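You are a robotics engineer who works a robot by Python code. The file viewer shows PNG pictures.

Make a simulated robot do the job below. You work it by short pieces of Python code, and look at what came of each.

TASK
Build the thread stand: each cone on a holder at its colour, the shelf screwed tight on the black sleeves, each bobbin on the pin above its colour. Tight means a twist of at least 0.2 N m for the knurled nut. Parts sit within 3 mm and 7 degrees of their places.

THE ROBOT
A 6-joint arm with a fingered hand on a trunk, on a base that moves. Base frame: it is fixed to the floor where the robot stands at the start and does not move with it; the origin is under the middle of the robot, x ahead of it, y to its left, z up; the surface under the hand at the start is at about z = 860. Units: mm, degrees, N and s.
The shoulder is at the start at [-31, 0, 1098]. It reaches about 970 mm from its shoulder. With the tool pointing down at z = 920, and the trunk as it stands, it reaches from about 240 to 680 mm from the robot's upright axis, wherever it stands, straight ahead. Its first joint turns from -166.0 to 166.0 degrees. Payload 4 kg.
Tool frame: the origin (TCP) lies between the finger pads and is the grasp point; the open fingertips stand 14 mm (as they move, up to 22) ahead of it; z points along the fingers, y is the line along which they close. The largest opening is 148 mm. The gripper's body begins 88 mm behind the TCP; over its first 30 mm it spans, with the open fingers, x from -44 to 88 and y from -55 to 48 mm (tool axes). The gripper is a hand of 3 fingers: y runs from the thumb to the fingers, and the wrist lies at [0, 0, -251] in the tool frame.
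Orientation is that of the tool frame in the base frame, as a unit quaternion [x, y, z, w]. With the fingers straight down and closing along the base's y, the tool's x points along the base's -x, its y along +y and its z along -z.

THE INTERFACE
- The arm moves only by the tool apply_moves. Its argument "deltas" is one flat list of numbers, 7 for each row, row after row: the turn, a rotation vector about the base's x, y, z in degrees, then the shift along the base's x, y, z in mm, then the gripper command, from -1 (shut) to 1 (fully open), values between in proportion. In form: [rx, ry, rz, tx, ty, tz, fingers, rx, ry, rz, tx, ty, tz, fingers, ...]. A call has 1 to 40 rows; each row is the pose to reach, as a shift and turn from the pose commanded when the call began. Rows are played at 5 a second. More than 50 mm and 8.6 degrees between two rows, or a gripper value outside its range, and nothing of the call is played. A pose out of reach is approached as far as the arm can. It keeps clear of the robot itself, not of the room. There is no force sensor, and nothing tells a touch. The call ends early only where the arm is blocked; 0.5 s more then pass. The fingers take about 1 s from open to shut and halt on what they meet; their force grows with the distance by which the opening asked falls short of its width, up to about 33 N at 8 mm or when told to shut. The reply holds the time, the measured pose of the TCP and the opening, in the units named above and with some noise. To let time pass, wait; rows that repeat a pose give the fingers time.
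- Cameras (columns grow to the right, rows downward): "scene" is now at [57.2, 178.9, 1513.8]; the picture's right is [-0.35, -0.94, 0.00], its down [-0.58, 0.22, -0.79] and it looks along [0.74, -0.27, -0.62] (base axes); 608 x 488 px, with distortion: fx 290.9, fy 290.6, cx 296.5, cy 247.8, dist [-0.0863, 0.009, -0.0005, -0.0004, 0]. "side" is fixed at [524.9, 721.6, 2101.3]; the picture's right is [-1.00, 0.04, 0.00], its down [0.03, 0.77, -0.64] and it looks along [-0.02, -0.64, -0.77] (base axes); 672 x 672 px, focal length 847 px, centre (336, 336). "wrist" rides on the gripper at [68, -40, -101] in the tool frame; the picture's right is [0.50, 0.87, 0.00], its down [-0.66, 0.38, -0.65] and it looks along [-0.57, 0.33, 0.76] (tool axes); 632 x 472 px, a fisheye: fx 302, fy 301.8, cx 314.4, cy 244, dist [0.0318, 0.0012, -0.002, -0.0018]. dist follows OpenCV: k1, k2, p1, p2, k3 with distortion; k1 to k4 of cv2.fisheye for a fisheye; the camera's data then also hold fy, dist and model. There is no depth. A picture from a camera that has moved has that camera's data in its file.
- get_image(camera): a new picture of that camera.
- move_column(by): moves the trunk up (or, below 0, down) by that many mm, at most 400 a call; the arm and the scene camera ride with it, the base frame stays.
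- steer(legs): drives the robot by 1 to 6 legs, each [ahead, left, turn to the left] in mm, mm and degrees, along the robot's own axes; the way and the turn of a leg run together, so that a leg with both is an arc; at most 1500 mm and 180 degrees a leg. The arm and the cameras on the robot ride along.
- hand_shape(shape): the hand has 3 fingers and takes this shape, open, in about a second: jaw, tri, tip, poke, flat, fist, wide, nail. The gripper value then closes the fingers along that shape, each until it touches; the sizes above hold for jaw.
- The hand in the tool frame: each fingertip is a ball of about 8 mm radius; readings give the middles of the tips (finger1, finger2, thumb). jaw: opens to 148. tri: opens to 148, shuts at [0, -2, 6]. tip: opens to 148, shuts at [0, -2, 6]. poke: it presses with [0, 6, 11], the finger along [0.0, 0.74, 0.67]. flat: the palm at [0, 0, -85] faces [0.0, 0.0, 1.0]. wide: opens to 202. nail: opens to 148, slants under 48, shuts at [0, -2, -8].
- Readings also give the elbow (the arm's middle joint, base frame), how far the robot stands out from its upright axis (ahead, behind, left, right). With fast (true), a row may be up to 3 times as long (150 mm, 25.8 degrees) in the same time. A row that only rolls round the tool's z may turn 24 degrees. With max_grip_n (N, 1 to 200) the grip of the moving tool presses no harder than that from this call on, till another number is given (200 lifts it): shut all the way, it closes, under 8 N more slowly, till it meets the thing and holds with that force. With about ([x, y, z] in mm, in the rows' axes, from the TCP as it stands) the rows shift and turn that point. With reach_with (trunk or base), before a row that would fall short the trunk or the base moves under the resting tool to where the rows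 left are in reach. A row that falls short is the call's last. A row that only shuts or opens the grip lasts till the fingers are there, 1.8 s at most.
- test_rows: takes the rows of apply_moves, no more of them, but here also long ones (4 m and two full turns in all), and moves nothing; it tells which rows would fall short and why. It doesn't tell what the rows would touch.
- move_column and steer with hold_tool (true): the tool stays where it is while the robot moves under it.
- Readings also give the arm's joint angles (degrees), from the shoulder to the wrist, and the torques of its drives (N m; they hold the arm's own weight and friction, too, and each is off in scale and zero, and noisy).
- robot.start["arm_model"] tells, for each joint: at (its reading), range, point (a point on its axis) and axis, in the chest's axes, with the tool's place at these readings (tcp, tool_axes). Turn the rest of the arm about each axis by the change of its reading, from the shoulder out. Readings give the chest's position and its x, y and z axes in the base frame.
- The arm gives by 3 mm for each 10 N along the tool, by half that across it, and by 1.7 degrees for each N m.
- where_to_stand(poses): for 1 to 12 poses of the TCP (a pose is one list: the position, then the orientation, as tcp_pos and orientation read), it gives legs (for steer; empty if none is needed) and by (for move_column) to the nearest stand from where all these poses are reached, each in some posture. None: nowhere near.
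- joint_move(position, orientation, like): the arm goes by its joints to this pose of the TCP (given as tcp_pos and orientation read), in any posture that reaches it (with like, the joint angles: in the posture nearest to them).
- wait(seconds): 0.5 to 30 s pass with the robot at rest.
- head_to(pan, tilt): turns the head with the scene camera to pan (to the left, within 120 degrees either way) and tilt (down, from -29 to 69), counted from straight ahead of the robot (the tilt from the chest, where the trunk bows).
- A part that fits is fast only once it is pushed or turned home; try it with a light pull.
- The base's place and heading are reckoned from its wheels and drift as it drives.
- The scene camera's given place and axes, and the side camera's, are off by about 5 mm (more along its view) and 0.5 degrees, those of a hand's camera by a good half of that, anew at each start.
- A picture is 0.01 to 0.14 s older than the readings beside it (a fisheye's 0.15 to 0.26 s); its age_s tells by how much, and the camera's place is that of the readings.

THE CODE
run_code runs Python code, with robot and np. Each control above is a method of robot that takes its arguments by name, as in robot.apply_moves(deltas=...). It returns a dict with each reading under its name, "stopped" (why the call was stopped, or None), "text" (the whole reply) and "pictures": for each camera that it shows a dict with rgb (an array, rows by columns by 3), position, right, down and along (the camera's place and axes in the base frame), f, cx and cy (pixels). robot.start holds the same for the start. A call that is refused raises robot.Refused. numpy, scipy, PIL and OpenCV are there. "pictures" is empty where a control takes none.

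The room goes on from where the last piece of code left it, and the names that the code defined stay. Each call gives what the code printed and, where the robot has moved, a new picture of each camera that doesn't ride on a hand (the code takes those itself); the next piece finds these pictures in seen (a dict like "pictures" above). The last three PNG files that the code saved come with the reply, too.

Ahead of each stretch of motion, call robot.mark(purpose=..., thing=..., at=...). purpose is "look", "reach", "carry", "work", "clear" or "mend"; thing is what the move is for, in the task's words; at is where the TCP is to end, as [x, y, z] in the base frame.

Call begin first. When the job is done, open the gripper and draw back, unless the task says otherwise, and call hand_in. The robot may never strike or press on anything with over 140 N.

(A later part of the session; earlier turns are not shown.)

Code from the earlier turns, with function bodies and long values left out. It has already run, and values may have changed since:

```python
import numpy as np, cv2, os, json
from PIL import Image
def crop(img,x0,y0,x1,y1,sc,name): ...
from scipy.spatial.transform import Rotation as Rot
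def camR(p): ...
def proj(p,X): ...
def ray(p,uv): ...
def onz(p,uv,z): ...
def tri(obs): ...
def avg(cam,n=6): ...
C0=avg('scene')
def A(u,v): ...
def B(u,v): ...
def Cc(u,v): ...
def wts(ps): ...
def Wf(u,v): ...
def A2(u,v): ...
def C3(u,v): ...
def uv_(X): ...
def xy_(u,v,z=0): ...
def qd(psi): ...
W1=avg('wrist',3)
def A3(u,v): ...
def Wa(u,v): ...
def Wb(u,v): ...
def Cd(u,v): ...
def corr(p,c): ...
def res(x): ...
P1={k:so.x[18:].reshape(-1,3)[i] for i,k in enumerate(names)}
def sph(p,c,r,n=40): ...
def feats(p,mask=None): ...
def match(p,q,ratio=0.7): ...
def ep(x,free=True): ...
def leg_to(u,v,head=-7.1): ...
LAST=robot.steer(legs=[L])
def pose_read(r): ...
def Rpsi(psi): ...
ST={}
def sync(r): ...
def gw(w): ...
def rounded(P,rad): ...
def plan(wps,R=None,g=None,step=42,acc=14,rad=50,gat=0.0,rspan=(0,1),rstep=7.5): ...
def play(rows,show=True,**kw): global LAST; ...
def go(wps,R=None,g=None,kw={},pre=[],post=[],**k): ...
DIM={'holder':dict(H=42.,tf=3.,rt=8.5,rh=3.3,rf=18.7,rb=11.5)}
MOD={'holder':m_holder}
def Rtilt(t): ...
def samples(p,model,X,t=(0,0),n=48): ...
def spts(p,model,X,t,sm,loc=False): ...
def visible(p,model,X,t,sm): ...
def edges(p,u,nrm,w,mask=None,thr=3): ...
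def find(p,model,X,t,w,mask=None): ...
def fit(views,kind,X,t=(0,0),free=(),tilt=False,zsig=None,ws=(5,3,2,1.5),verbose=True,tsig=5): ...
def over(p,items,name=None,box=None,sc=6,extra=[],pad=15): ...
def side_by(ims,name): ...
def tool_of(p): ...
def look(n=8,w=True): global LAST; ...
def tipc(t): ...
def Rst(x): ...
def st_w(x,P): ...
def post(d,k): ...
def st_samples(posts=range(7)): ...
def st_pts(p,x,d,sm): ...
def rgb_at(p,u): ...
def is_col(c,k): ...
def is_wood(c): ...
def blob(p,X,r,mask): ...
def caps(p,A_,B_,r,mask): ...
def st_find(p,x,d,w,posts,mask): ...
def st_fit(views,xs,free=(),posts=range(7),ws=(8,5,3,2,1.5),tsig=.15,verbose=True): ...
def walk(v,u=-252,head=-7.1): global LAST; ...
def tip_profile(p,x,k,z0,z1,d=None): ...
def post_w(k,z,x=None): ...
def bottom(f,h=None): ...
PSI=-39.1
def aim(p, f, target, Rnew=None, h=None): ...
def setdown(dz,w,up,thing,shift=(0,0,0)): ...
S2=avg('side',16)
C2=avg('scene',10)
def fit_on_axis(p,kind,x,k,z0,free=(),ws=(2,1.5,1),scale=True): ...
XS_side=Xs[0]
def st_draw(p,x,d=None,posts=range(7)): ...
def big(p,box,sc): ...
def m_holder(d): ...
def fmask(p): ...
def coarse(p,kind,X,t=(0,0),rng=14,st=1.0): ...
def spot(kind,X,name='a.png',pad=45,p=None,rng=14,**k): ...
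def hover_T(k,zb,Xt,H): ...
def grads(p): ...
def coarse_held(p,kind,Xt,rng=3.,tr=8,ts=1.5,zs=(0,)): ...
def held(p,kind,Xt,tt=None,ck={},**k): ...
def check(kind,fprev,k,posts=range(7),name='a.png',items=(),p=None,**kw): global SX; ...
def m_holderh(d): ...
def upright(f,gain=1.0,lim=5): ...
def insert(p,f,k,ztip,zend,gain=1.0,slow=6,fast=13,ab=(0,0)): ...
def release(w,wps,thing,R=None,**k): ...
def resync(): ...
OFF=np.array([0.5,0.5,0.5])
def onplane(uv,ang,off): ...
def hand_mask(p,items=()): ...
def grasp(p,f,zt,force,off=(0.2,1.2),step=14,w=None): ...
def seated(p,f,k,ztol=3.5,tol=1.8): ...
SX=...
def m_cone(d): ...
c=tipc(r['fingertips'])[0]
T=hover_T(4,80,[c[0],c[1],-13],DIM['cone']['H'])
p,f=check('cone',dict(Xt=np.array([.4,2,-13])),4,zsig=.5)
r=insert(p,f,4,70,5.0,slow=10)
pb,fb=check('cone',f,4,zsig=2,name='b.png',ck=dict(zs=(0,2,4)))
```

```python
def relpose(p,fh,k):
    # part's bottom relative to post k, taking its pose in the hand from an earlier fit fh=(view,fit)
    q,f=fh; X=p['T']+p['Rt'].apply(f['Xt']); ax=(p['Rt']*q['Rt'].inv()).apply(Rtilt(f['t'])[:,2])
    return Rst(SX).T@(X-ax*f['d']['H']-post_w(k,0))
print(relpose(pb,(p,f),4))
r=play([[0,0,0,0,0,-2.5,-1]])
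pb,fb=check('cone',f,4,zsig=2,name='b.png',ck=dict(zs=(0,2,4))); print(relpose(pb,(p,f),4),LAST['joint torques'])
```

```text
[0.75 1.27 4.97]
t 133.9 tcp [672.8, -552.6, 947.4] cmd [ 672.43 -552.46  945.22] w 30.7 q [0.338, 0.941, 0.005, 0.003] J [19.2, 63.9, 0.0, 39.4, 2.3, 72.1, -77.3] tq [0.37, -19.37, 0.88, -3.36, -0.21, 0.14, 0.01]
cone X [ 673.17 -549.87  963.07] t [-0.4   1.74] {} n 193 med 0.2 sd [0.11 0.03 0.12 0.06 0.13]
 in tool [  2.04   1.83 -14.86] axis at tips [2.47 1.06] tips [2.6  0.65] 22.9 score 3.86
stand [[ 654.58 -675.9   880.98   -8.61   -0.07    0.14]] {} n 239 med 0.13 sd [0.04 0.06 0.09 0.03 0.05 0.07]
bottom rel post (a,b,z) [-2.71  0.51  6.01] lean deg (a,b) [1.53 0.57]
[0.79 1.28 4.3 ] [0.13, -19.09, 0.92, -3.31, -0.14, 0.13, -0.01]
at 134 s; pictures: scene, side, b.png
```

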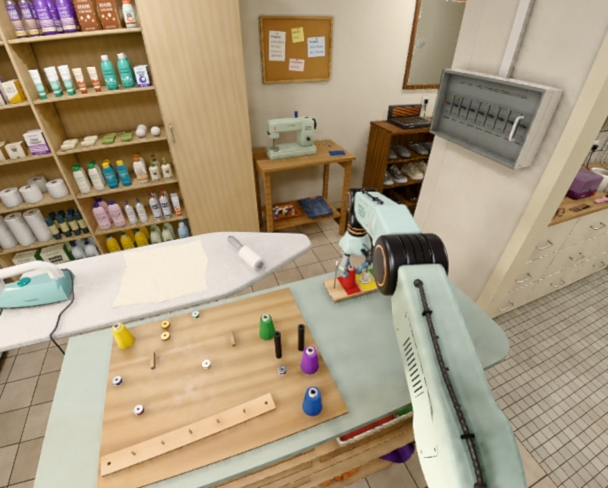

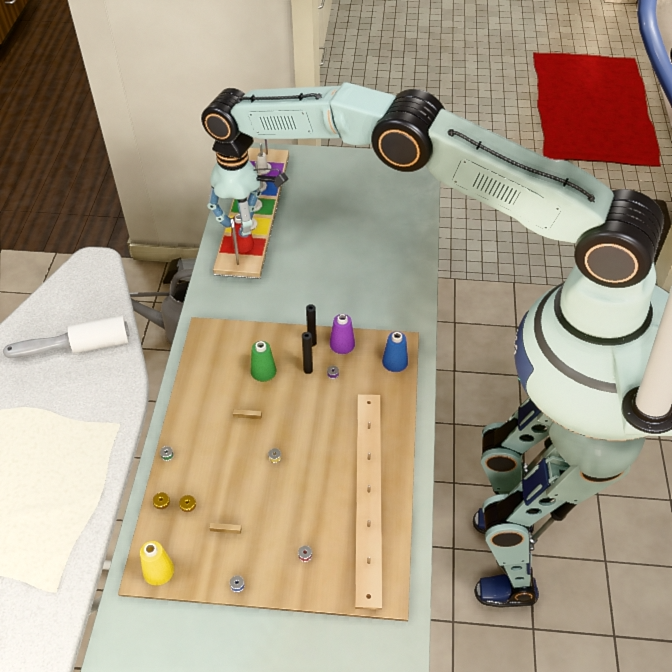

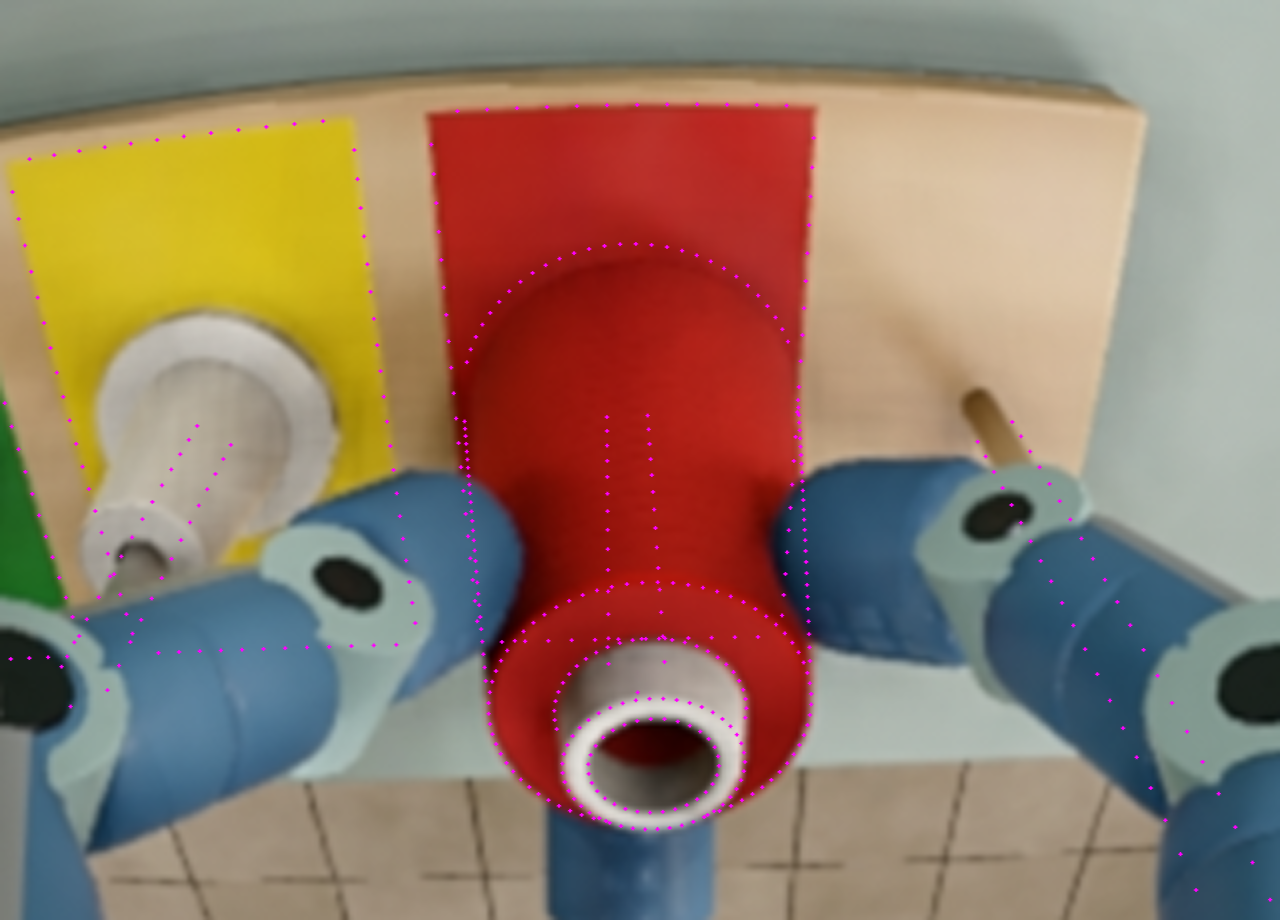

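```python
r=release(52,[ST['p']+[0,0,92]],'red cone',R=Rpsi(PSI),rspan=(.5,1))
p=look(); p['smask']=hand_mask(p); X,d,F=st_fit([p],[SX],tsig=.3); SX=X[0].copy()
g=fit([p],'cone',post_w(4,81.3),tilt=True); print(Rst(SX).T@(bottom(g)-post_w(4,0))); over(p,[g],'b.png',pad=50)
P1['yc']=np.array([784.5,152,946.5])
robot.mark(purpose='reach',thing='yellow cone',at=[784,152,933])
def resync():
    ST['p']=np.array(LAST['tcp_pos'],float); ST['R']=Rot.from_quat(LAST['orientation'])
r=walk(85,-250); resync()
T=P1['yc']+[0,0,32]-OFF
r=go([[T[0]-8,T[1]-20,1030],T],Rpsi(PSI),g=gw(56),rad=50)
p,f=spot('cone',P1['yc'],zsig=1.5)
```

```text
t 137.0 tcp [673.5, -554.4, 1036.6] cmd [ 672.43 -552.46 1037.22] w 52.9 q [0.339, 0.941, 0.001, 0.002] J [19.3, 60.9, 0.0, 30.9, 1.7, 83.7, -76.9] tq [0.18, -21.82, 0.83, -4.9, -0.08, 0.13, 0.02]
stand [[ 654.54 -676.09  878.8    -8.64   -0.1     0.16]] {} n 427 med 0.12 sd [0.04 0.05 0.13 0.02 0.06 0.07]
cone X [ 673.72 -549.81  960.28] t [-0.36  0.25] {} n 245 med 0.14 sd [0.12 0.04 0.28 0.07 0.12]
[-0.28  1.19  5.45]
leg [-3.0, 363.7, -0.2] t 141.4 base [ 88.6 112.4  -7.4] [-253.44   81.7 ] stopped None
tcp [714.5, -197.2, 1035.6] cmd [ 707.23 -199.37 1037.22]
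t 144.4 tcp [784.7, 152.2, 978.8] cmd [784.  151.5 978. ] w 56.8 q [0.337, 0.942, 0.0, 0.002] J [-10.5, 62.4, 0.0, 36.9, -1.0, 76.0, -47.2] tq [-1.55, -21.95, 0.97, -4.73, -0.01, 0.05, 0.05]
cone X [783.34 151.56 945.74] t [-0. -0.] {} n 257 med 0.24 sd [0.09 0.03 0.17 0.   0.  ]
 rel tool [ -2.79  -1.34 -33.87]
at 145 s; pictures: scene, side, b.png, a.png
```

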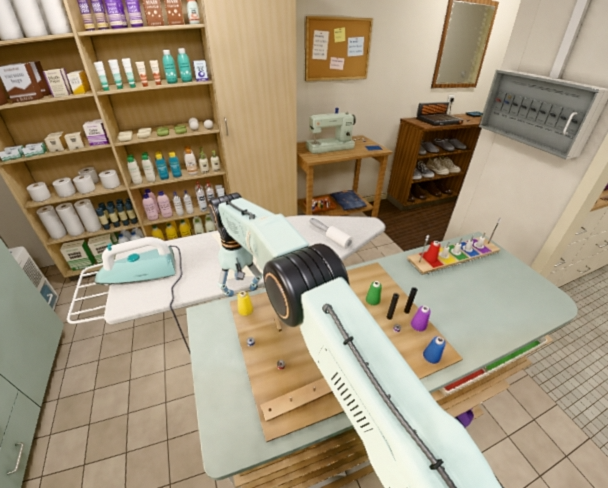

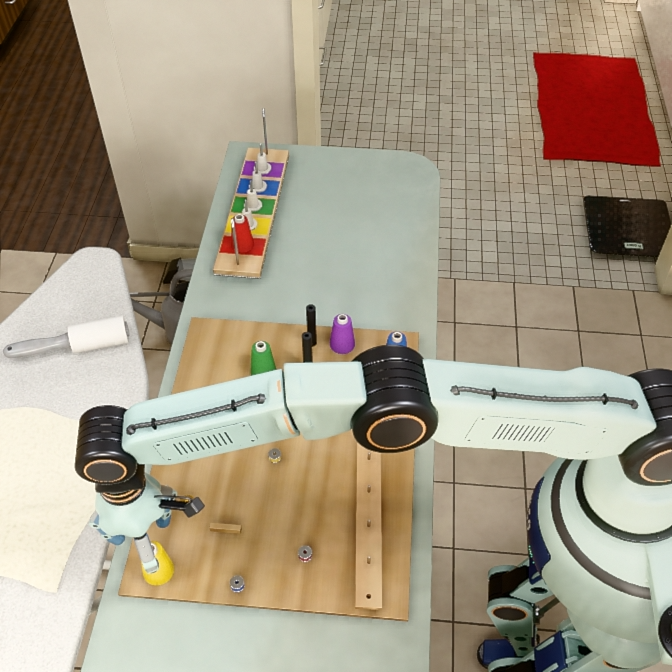

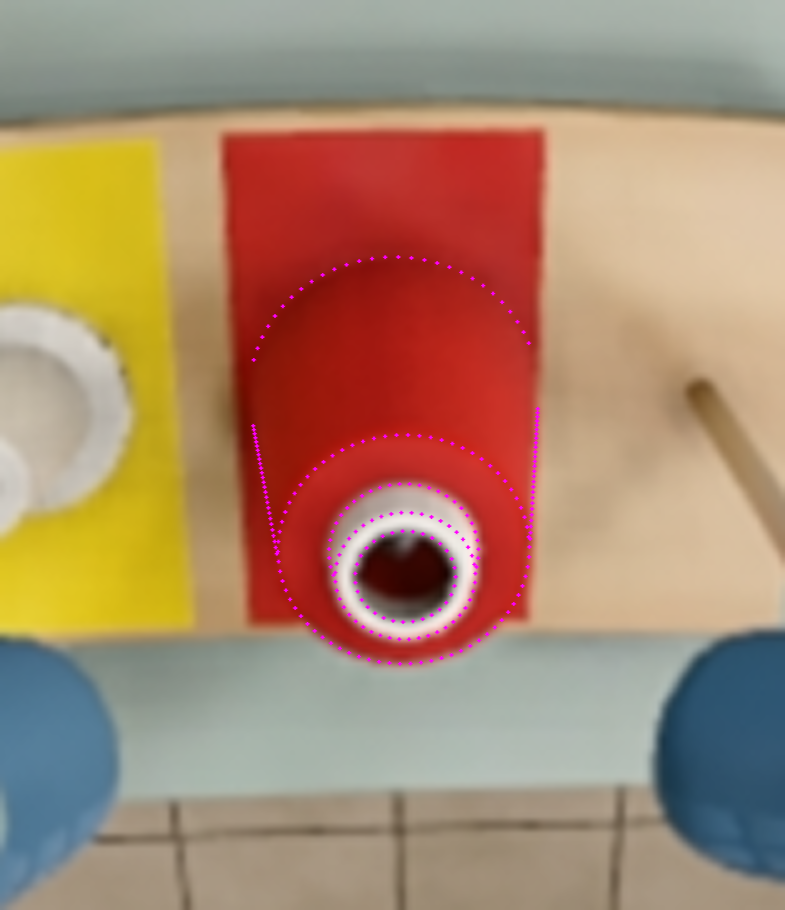

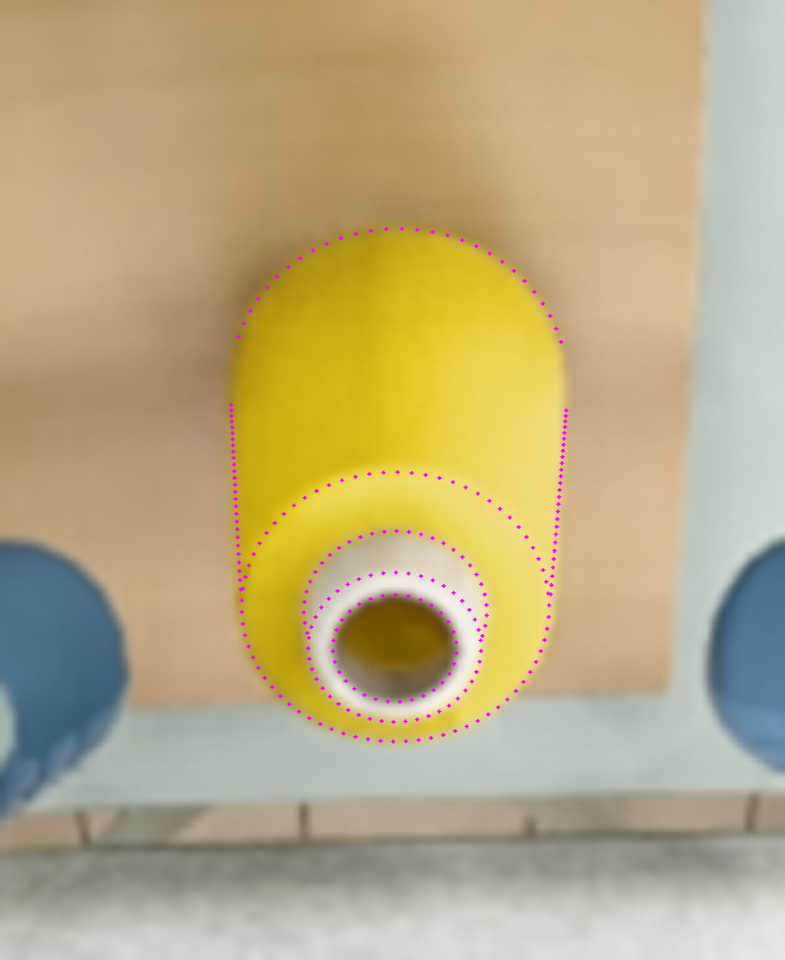

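```python
PYC=p
r=grasp(p,f,-13,12); c=tipc(r['fingertips'])[0]
robot.mark(purpose='carry',thing='yellow cone',at=[float(x) for x in post_w(3,69)])
r=go([ST['p']+[-3,0,80],xy_(345,105,1045)],rad=60)
r=walk(-590,-252); resync()
T=hover_T(3,80,[c[0],c[1],-13],DIM['cone']['H'])
r=go([[T[0]-5,T[1],1043],T],Rpsi(PSI),rad=25,step=25,acc=9)
p,f=check('cone',dict(Xt=np.array([.4,2,-13])),3,zsig=.5)
```

```text
t 148.2 tcp [779.5, 150.5, 931.0] cmd [780.67 149.06 931.13] w 29.8 q [0.337, 0.942, 0.0, 0.003] J [-10.3, 63.7, 0.0, 42.2, -1.0, 69.4, -47.4] tq [-1.31, -21.96, 1.04, -4.03, -0.1, 0.15, -0.01]
 tips [[20.0, 11.7, 6.8], [-19.2, 10.5, 6.2], [0.4, -21.6, 5.9]] (array([0.72, 0.63]), np.float64(22.231821394200242), np.float64(6.3))
t 150.3 tcp [685.5, 61.4, 1044.4] cmd [ 685.33   61.55 1045.  ] w 29.8 q [0.337, 0.942, 0.0, 0.003] J [-2.5, 37.3, 0.0, 74.8, -0.3, 63.0, -55.4] tq [-0.57, -18.48, 1.01, -4.68, -0.14, 0.15, 0.05]
leg [3.2, -672.0, 0.3] t 165.2 base [  10.4 -534.    -6.7] [-251.15 -569.41] stopped stopped in leg 1: the robot was blocked; the commanded pose is now the measured one
time: 165.2
tcp_pos: [604.5, -577.4, 1045.2]
orientation: [0.332, 0.943, 0.0, 0.002]
width: 29.7
shape: jaw
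fingertips: [[20.1, 10.9, 5.4], [-18.1, 11.0, 6.1], [0.4, -21.6, 5.9]]
joint angles: [-2.4, 37.3, 0.0, 74.8, -0.3, 63.1, -55.4]
joint torques: [-1.33, -18.62, 0.73, -4.57, 0.0, 0.1, -0.03]
elbow: [275.7, -551.4, 1418.1]
trunk travel left (down, up): [-310.0, 6.0]
robot x, y, heading: [10.4, -534.0, -6.7]
stands out: [658.0, 260.0, 357.0, 260.0]
chest position: [-29.8, -528.3, 1165.7]
chest axes: [[0.9902, -0.1146, -0.0802], [0.1151, 0.9934, 0.0009], [0.0796, -0.0101, 0.9968]]
head pan, tilt: [-20.4, 38.1]
stopped in leg 1: the robot was blocked; the commanded pose is now the measured one
tcp [604.5, -577.4, 1045.2] cmd [ 604.5 -577.4 1045.2]
t 167.1 tcp [662.9, -614.0, 1019.4] cmd [ 664.15 -614.99 1021.47] w 29.7 q [0.334, 0.942, -0.001, 0.0] J [0.5, 50.5, 0.0, 53.6, 0.0, 71.4, -57.9] tq [-0.43, -21.23, 0.86, -4.79, -0.09, 0.08, -0.03]
cone X [ 665.86 -612.56 1035.32] t [-0.15  0.63] {} n 194 med 0.2 sd [0.1  0.03 0.12 0.05 0.07]
 in tool [  0.35   1.34 -13.41] axis at tips [0.53 1.2 ] tips [0.97 0.27] 21.9 score 4.01
stand [[ 648.78 -682.03  879.78   -8.52   -0.09    0.12]] {} n 399 med 0.15 sd [0.04 0.04 0.11 0.02 0.05 0.05]
bottom rel post (a,b,z) [ 5.66  7.77 79.38] lean deg (a,b) [0.5  0.14]
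at 168 s; pictures: scene, side, a.png
```

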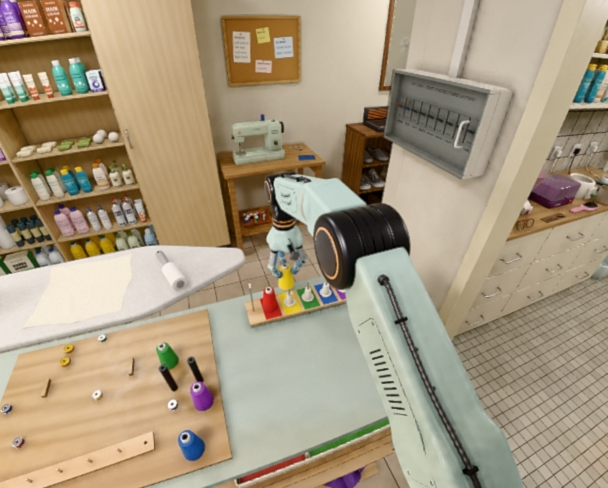

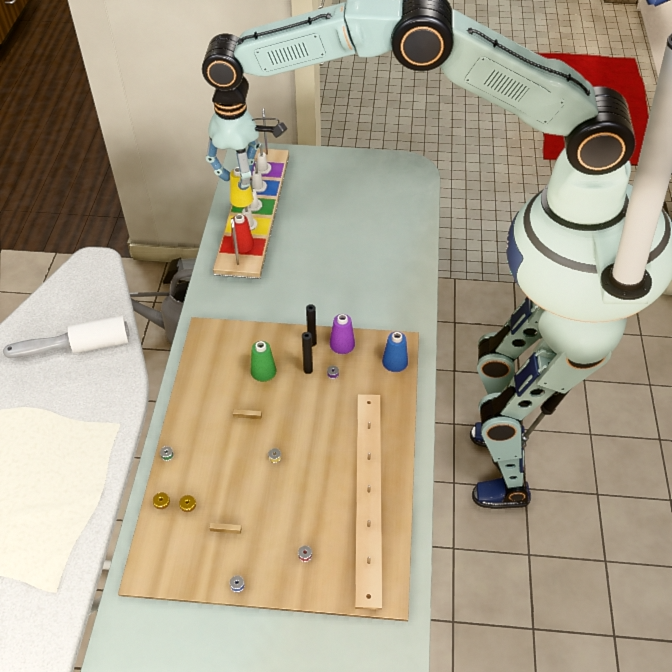

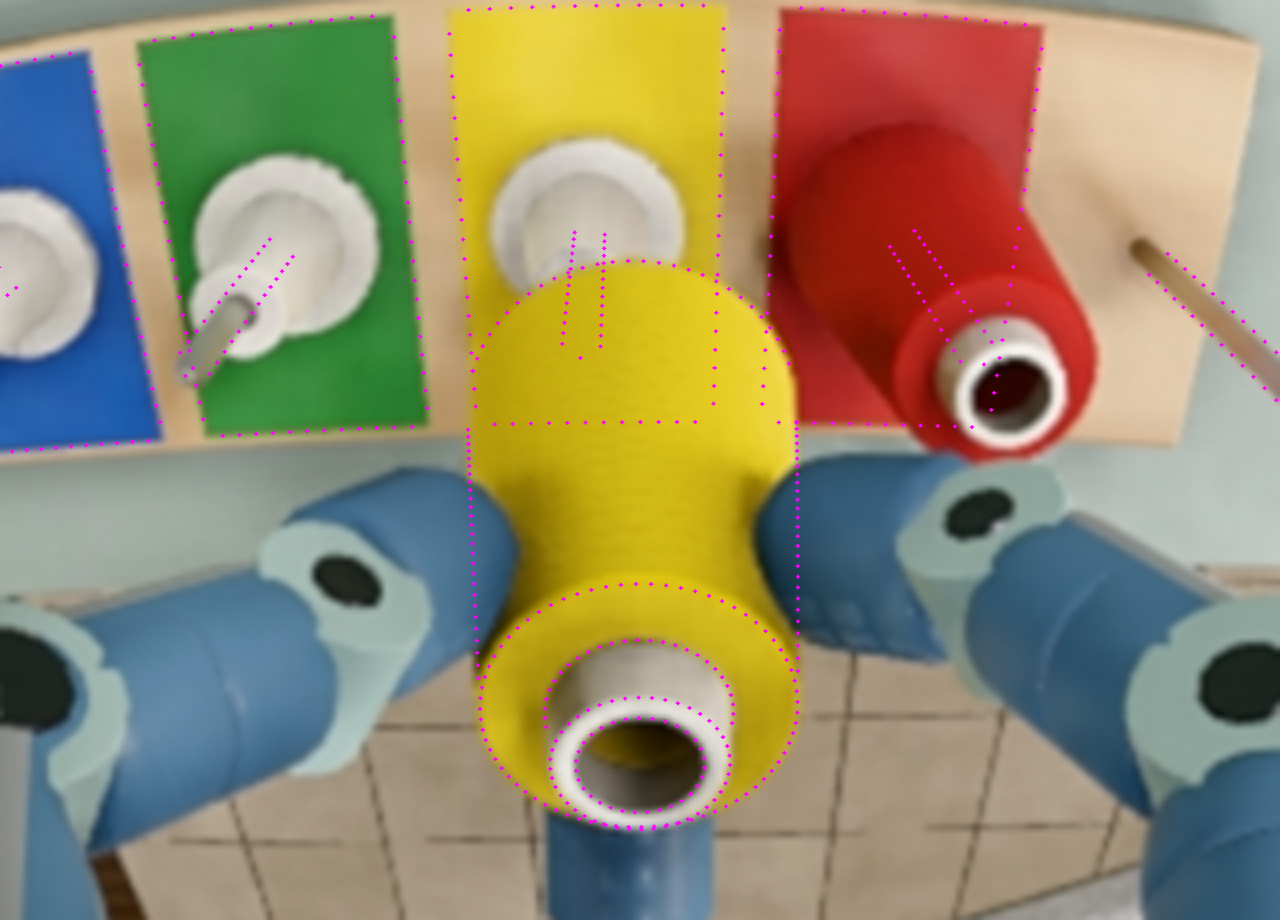

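```python
S3=avg('side',12); C3p=avg('scene',10)
Xs,d,F=st_fit([S3],[XS_side],posts=[],ws=(2,1.5,1),tsig=.3); print(proj(S3,Xs[0][:3]),proj(S3,XS_side[:3]))
dd=np.abs(S3['rgb'].astype(int)-S2['rgb'].astype(int)).max(2); Image.fromarray(np.clip(dd*4,0,255).astype(np.uint8)).save('b.png')
side_by([big(C2,(200,370,460,488),3),big(C3p,(200,370,460,488),3)],'a.png')
print(C2['position'],C3p['position'])
print('cloth',tri([(C0,C3(940,372)),(W1,Wf(463,12))]))
```

```text
stand [[ 654.72 -701.56  860.71   -8.54   -0.21    0.2 ]] {} n 159 med 0.09 sd [0.31 4.13 3.62 0.09 0.18 0.22]
[[252.86 205.22]] [[252.96 205.22]]
[  82.5 -373.6 1578.3] [  82.8 -360.7 1578.3]
cloth (array([ 252.04, -609.23,  139.18]), [array([-4.9, -5.1]), array([ 2. , -7.3])])
at 168 s; pictures: b.png, a.png
```

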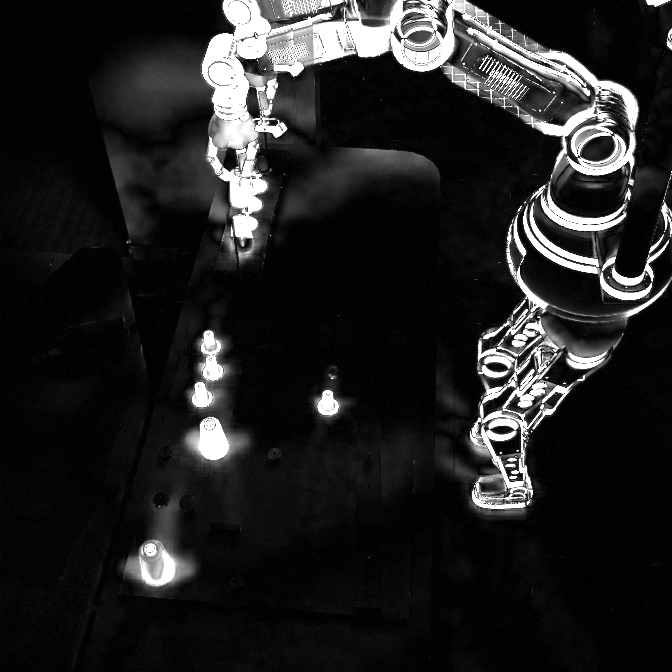

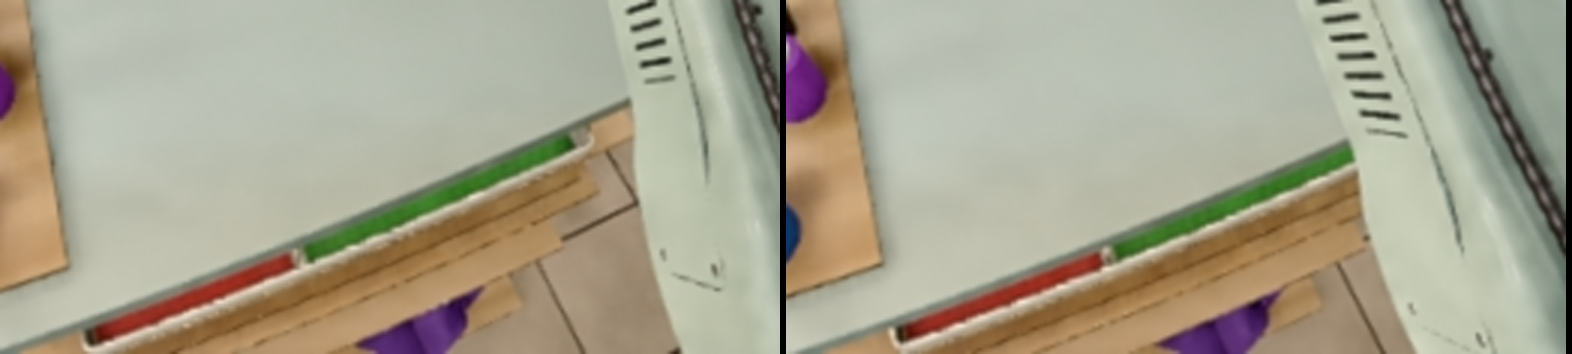

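```python
SREF=np.array([654.3,-675.3,879.5])
def drift(): return np.r_[SX[:2]-SREF[:2],0]
r=insert(p,f,3,70,3.0,slow=10)
pb,fb=check('cone',f,3,zsig=2,name='b.png',ck=dict(zs=(0,2,4))); e=relpose(pb,(p,f),3); print(e,LAST['joint torques'])
```

```text
t 170.3 tcp [656.6, -621.1, 948.0] cmd [ 656.56 -622.13  945.11] w 29.8 q [0.335, 0.942, 0.003, 0.005] J [1.3, 53.3, 0.0, 60.8, 0.4, 60.6, -59.0] tq [-0.78, -18.28, 1.01, -3.61, -0.25, 0.18, 0.05]
cone X [ 655.96 -617.03  964.11] t [0.22 1.62] {} n 194 med 0.32 sd [0.11 0.03 0.13 0.05 0.13]
 in tool [  1.75   0.71 -15.46] axis at tips [2.43 0.19] tips [ 1.32 -0.13] 22.4 score 3.85
stand [[ 648.06 -679.62  881.33   -8.52   -0.08    0.27]] {} n 283 med 0.16 sd [0.04 0.04 0.07 0.02 0.04 0.06]
bottom rel post (a,b,z) [-3.66  0.02  6.63] lean deg (a,b) [ 1.38 -0.1 ]
[0.09 0.08 4.59] [-0.28, -18.52, 0.9, -3.36, -0.21, 0.11, -0.01]
at 171 s; pictures: scene, side, b.png
```

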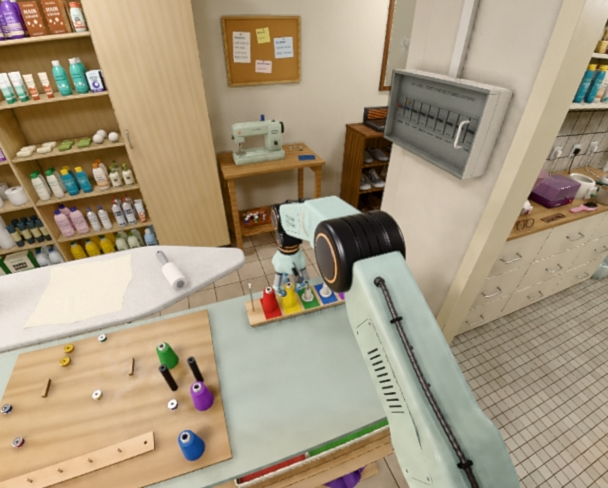

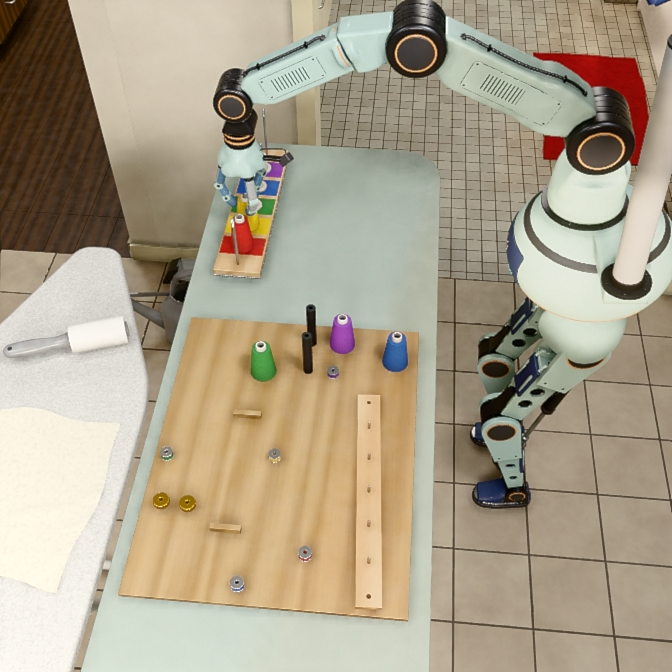

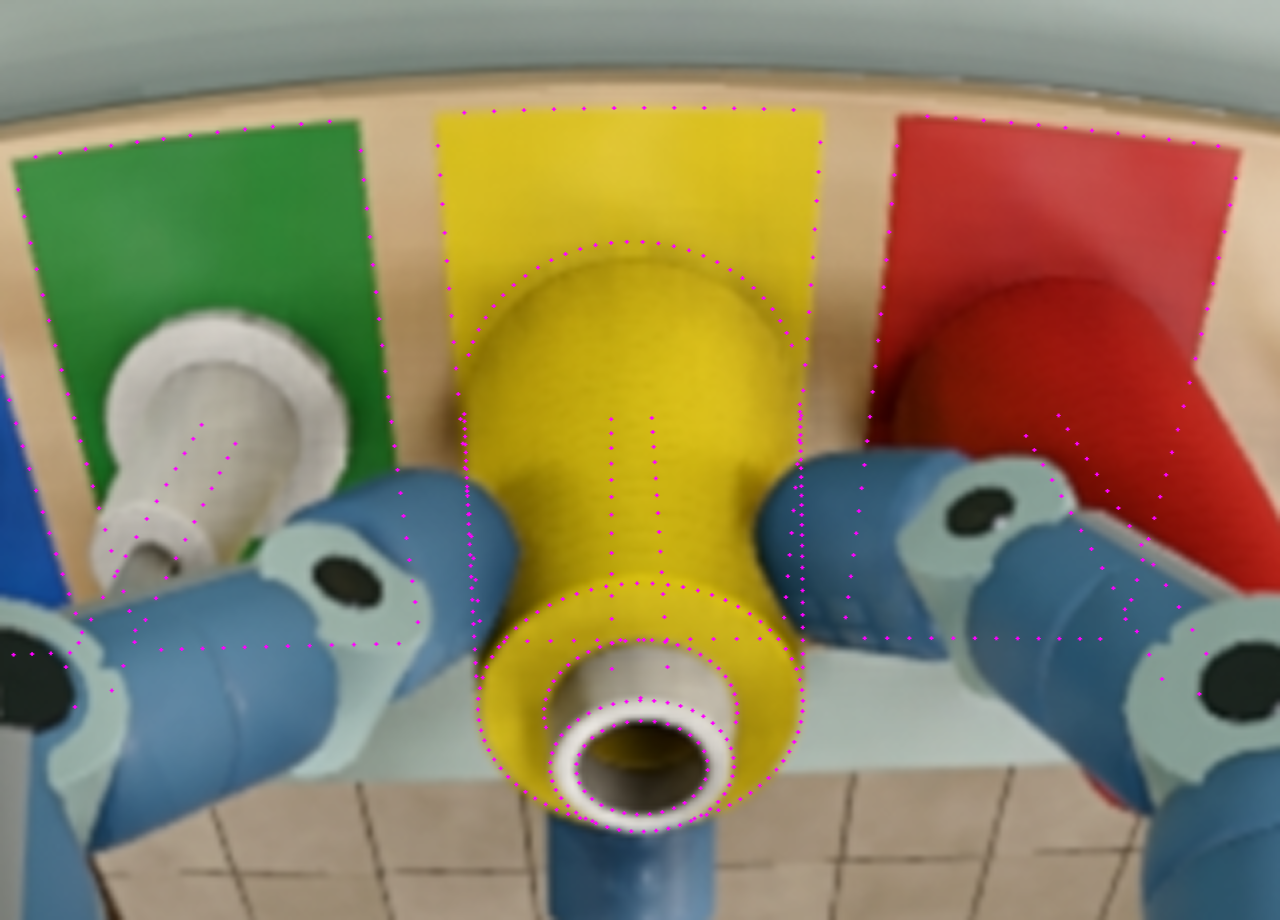

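```python
r=release(48,[ST['p']+[0,0,50]],'yellow cone')
P1['gc']=np.array([624.4,-229.4,946.5]); X=P1['gc']+drift()
robot.mark(purpose='reach',thing='green cone',at=[float(x) for x in X-[0,0,13]])
T=X+[0,0,32]-OFF
r=go([ST['p']+[0,0,48],[T[0],T[1]-15,1038],T],Rpsi(PSI),g=gw(56),gat=.2,rad=40)
p,f=spot('cone',X,zsig=1.5)
```

```text
t 173.1 tcp [656.2, -621.3, 994.3] cmd [ 656.56 -622.13  995.11] w 48.4 q [0.335, 0.942, 0.003, 0.005] J [1.3, 49.9, 0.0, 59.1, 0.4, 65.7, -59.0] tq [-1.09, -20.39, 1.0, -4.45, -0.08, 0.12, 0.0]
t 176.4 tcp [616.9, -232.6, 978.2] cmd [ 617.66 -234.22  978.  ] w 56.3 q [0.333, 0.943, -0.001, 0.001] J [-32.8, 57.1, 0.0, 49.1, -2.8, 69.9, -23.8] tq [-2.04, -21.8, 1.04, -4.61, -0.01, 0.04, -0.01]
cone X [ 621.13 -238.74  944.68] t [-0. -0.] {} n 251 med 0.2 sd [0.08 0.03 0.14 0.   0.  ]
 rel tool [  4.04  -5.29 -33.89]
at 177 s; pictures: scene, side, a.png
```

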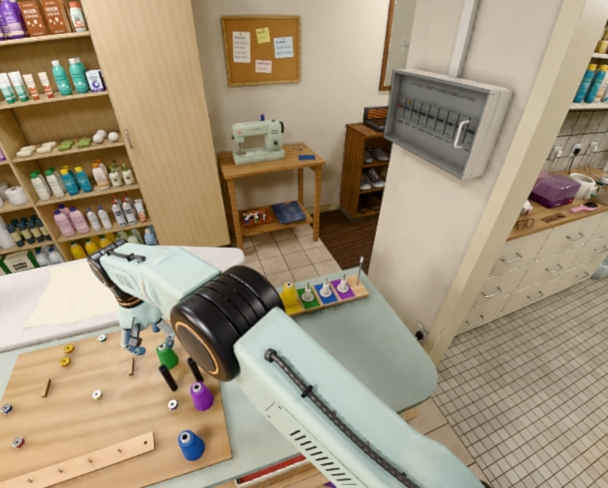

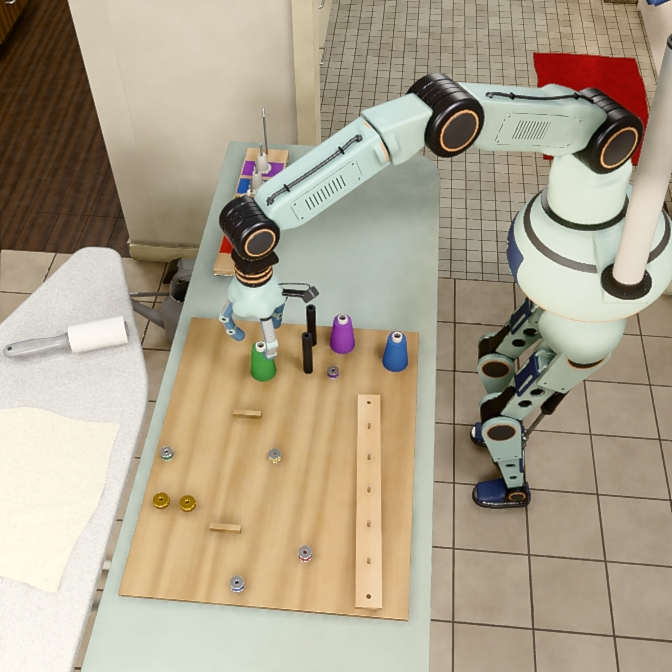

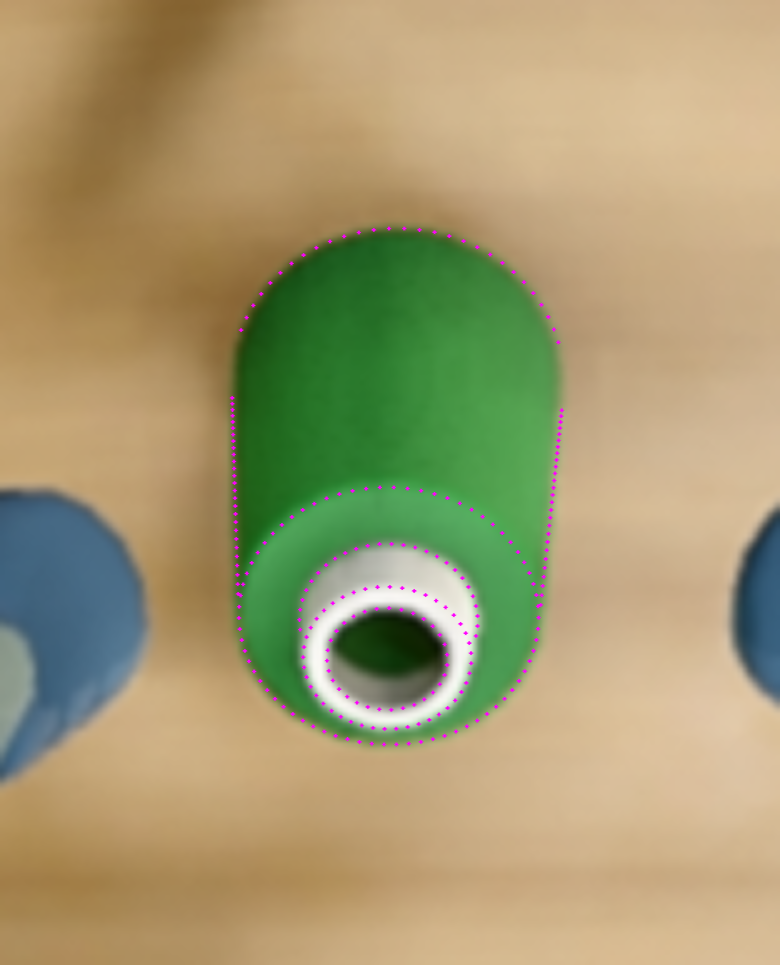

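```python
PGC=p
r=grasp(p,f,-13,12); c=tipc(r['fingertips'])[0]
robot.mark(purpose='carry',thing='green cone',at=[float(x) for x in post_w(2,69)])
T=hover_T(2,80,[c[0],c[1],-13],DIM['cone']['H'])
r=go([[ST['p'][0],ST['p'][1],1042],xy_(330,-470,1048),[T[0],T[1],1046],T],rad=45)
p,f=check('cone',dict(Xt=np.array([.4,2,-13])),2,zsig=.5)
```

```text
t 179.8 tcp [620.9, -239.7, 931.7] cmd [ 621.17 -240.57  931.11] w 32.4 q [0.333, 0.943, -0.001, 0.001] J [-32.0, 60.6, 0.0, 50.0, -2.8, 65.5, -24.4] tq [-2.33, -21.57, 0.8, -4.49, -0.04, 0.07, -0.03]
 tips [[20.1, 11.3, 5.1], [-18.1, 10.1, 5.9], [-0.5, -24.1, 4.7]] (array([ 1.38, -1.5 ]), np.float64(22.67618794418565), np.float64(5.233333333333333))
t 183.7 tcp [650.9, -678.6, 1024.5] cmd [ 650.32 -679.6  1024.13] w 32.8 q [0.333, 0.943, 0.0, 0.0] J [6.3, 49.9, 0.0, 54.3, 0.5, 71.0, -63.9] tq [-0.51, -21.13, 0.77, -4.55, -0.18, 0.08, 0.02]
cone X [ 651.33 -677.86 1037.06] t [ 0.04 -0.74] {} n 174 med 0.17 sd [0.1  0.03 0.12 0.05 0.07]
 in tool [  1.22  -0.77 -14.33] axis at tips [ 1.1  -0.65] tips [ 1.5  -1.73] 22.5 score 3.62
stand [[ 649.02 -679.58  877.88   -8.62    0.03    0.21]] {} n 376 med 0.17 sd [0.04 0.04 0.1  0.02 0.06 0.05]
bottom rel post (a,b,z) [ 2.69  2.24 82.9 ] lean deg (a,b) [-0.93 -0.16]
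at 184 s; pictures: scene, side, a.png
```

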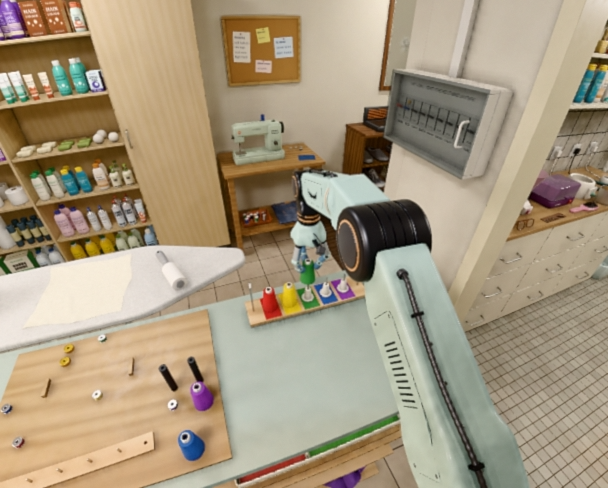

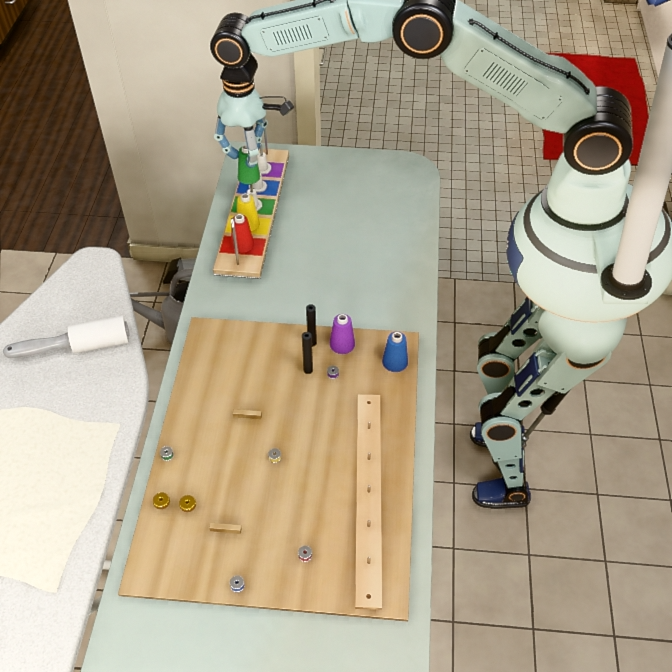

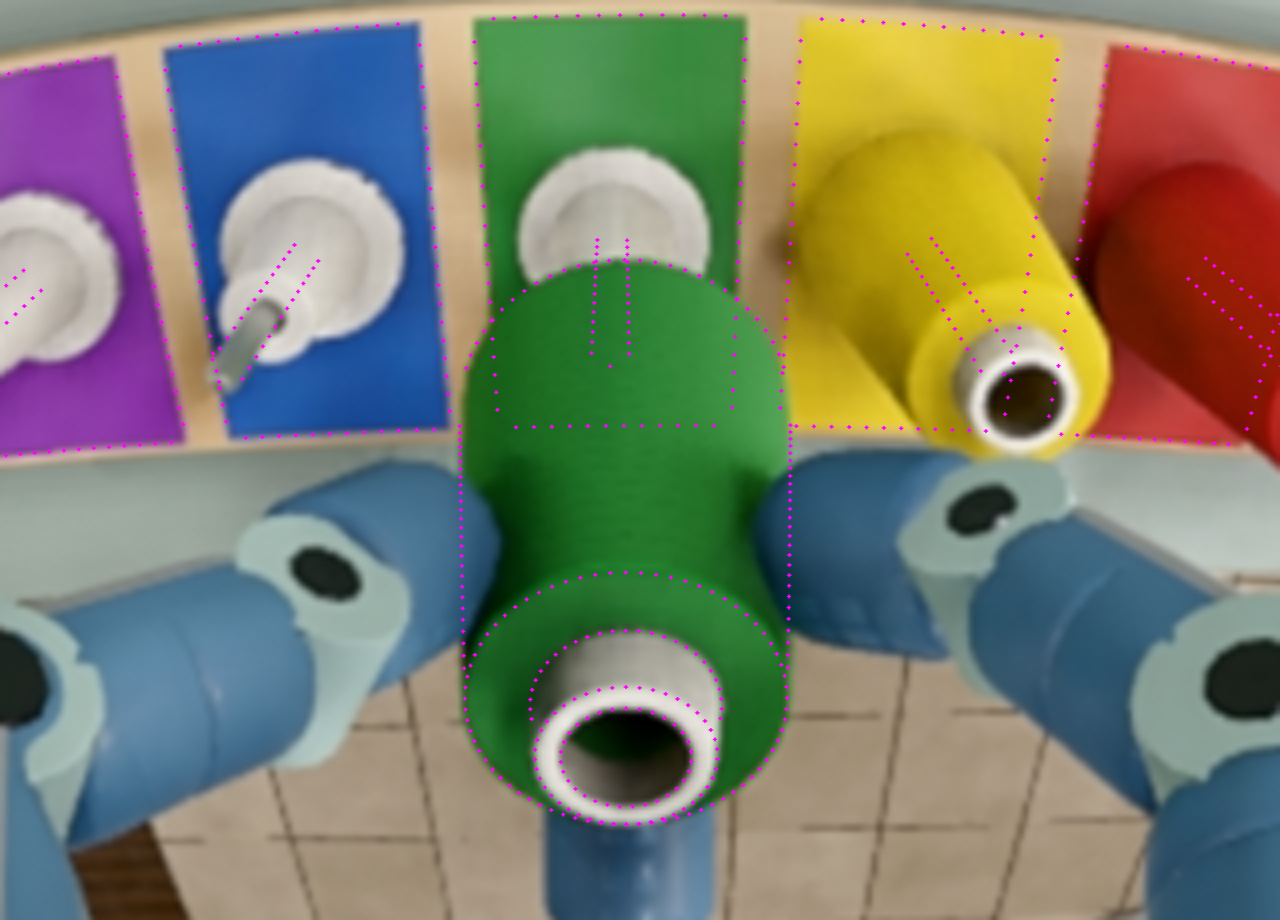

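```python
def place_cone(p,f,k):
    r=insert(p,f,k,70,3.0,slow=10)
    pb,fb=check('cone',f,k,zsig=2,name='b.png',ck=dict(zs=(0,2,4))); e=relpose(pb,(p,f),k); print('seat',e,LAST['joint torques'])
    return np.hypot(e[0],e[1])<2.2 and 3<e[2]<6 and fb['Xt'][2]-f['Xt'][2]>-3
ok=place_cone(p,f,2)
if ok:
    r=release(48,[ST['p']+[0,0,50]],'green cone')
    P1['bc']=np.array([377,-243,946.5]); X=P1['bc']+drift()
    robot.mark(purpose='reach',thing='blue cone',at=[float(x) for x in X-[0,0,13]])
    T=X+[0,0,32]-OFF
    r=go([ST['p']+[0,0,35],[T[0]+8,T[1]-15,1030],T],Rpsi(PSI),g=gw(56),gat=.2,rad=40)
    p,f=spot('cone',X,zsig=1.5)
```

```text
t 186.7 tcp [648.9, -680.0, 945.3] cmd [ 647.83 -681.33  944.22] w 32.6 q [0.335, 0.942, -0.003, -0.006] J [6.3, 55.0, 0.0, 57.6, 0.2, 63.6, -63.8] tq [-0.65, -18.19, 0.8, -3.32, -0.16, 0.03, 0.04]
cone X [ 646.86 -679.9   962.05] t [-0.93  0.59] {} n 159 med 0.2 sd [0.11 0.03 0.13 0.07 0.11]
 in tool [  1.73  -1.09 -15.39] axis at tips [ 1.55 -1.3 ] tips [ 1.5  -1.73] 22.5 score 3.5
stand [[ 648.32 -680.75  880.19   -8.57   -0.09    0.23]] {} n 252 med 0.2 sd [0.04 0.04 0.07 0.02 0.04 0.07]
bottom rel post (a,b,z) [-2.18 -0.74  5.57] lean deg (a,b) [0.23 0.89]
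seat [-1.11  0.4   4.49] [-0.38, -18.27, 1.01, -3.39, -0.1, 0.18, 0.03]
t 189.4 tcp [648.7, -680.1, 994.7] cmd [ 647.83 -681.33  994.22] w 49.3 q [0.335, 0.942, -0.003, -0.006] J [6.3, 51.9, 0.0, 55.6, 0.2, 68.7, -63.8] tq [-0.56, -20.33, 1.03, -4.61, -0.09, 0.18, -0.03]
t 193.2 tcp [370.2, -247.5, 976.4] cmd [ 370.52 -248.95  978.  ] w 56.8 q [0.336, 0.942, 0.0, -0.002] J [-44.6, 26.2, 0.0, 111.3, -4.9, 39.5, -9.1] tq [-1.94, -14.96, 0.74, -3.18, 0.02, 0.03, -0.02]
cone X [ 379.1  -249.63  944.28] t [-0.  0.] {} n 251 med 0.17 sd [0.08 0.03 0.13 0.   0.  ]
 rel tool [  8.66  -1.37 -31.82]
at 194 s; pictures: scene, side, b.png, a.png
```

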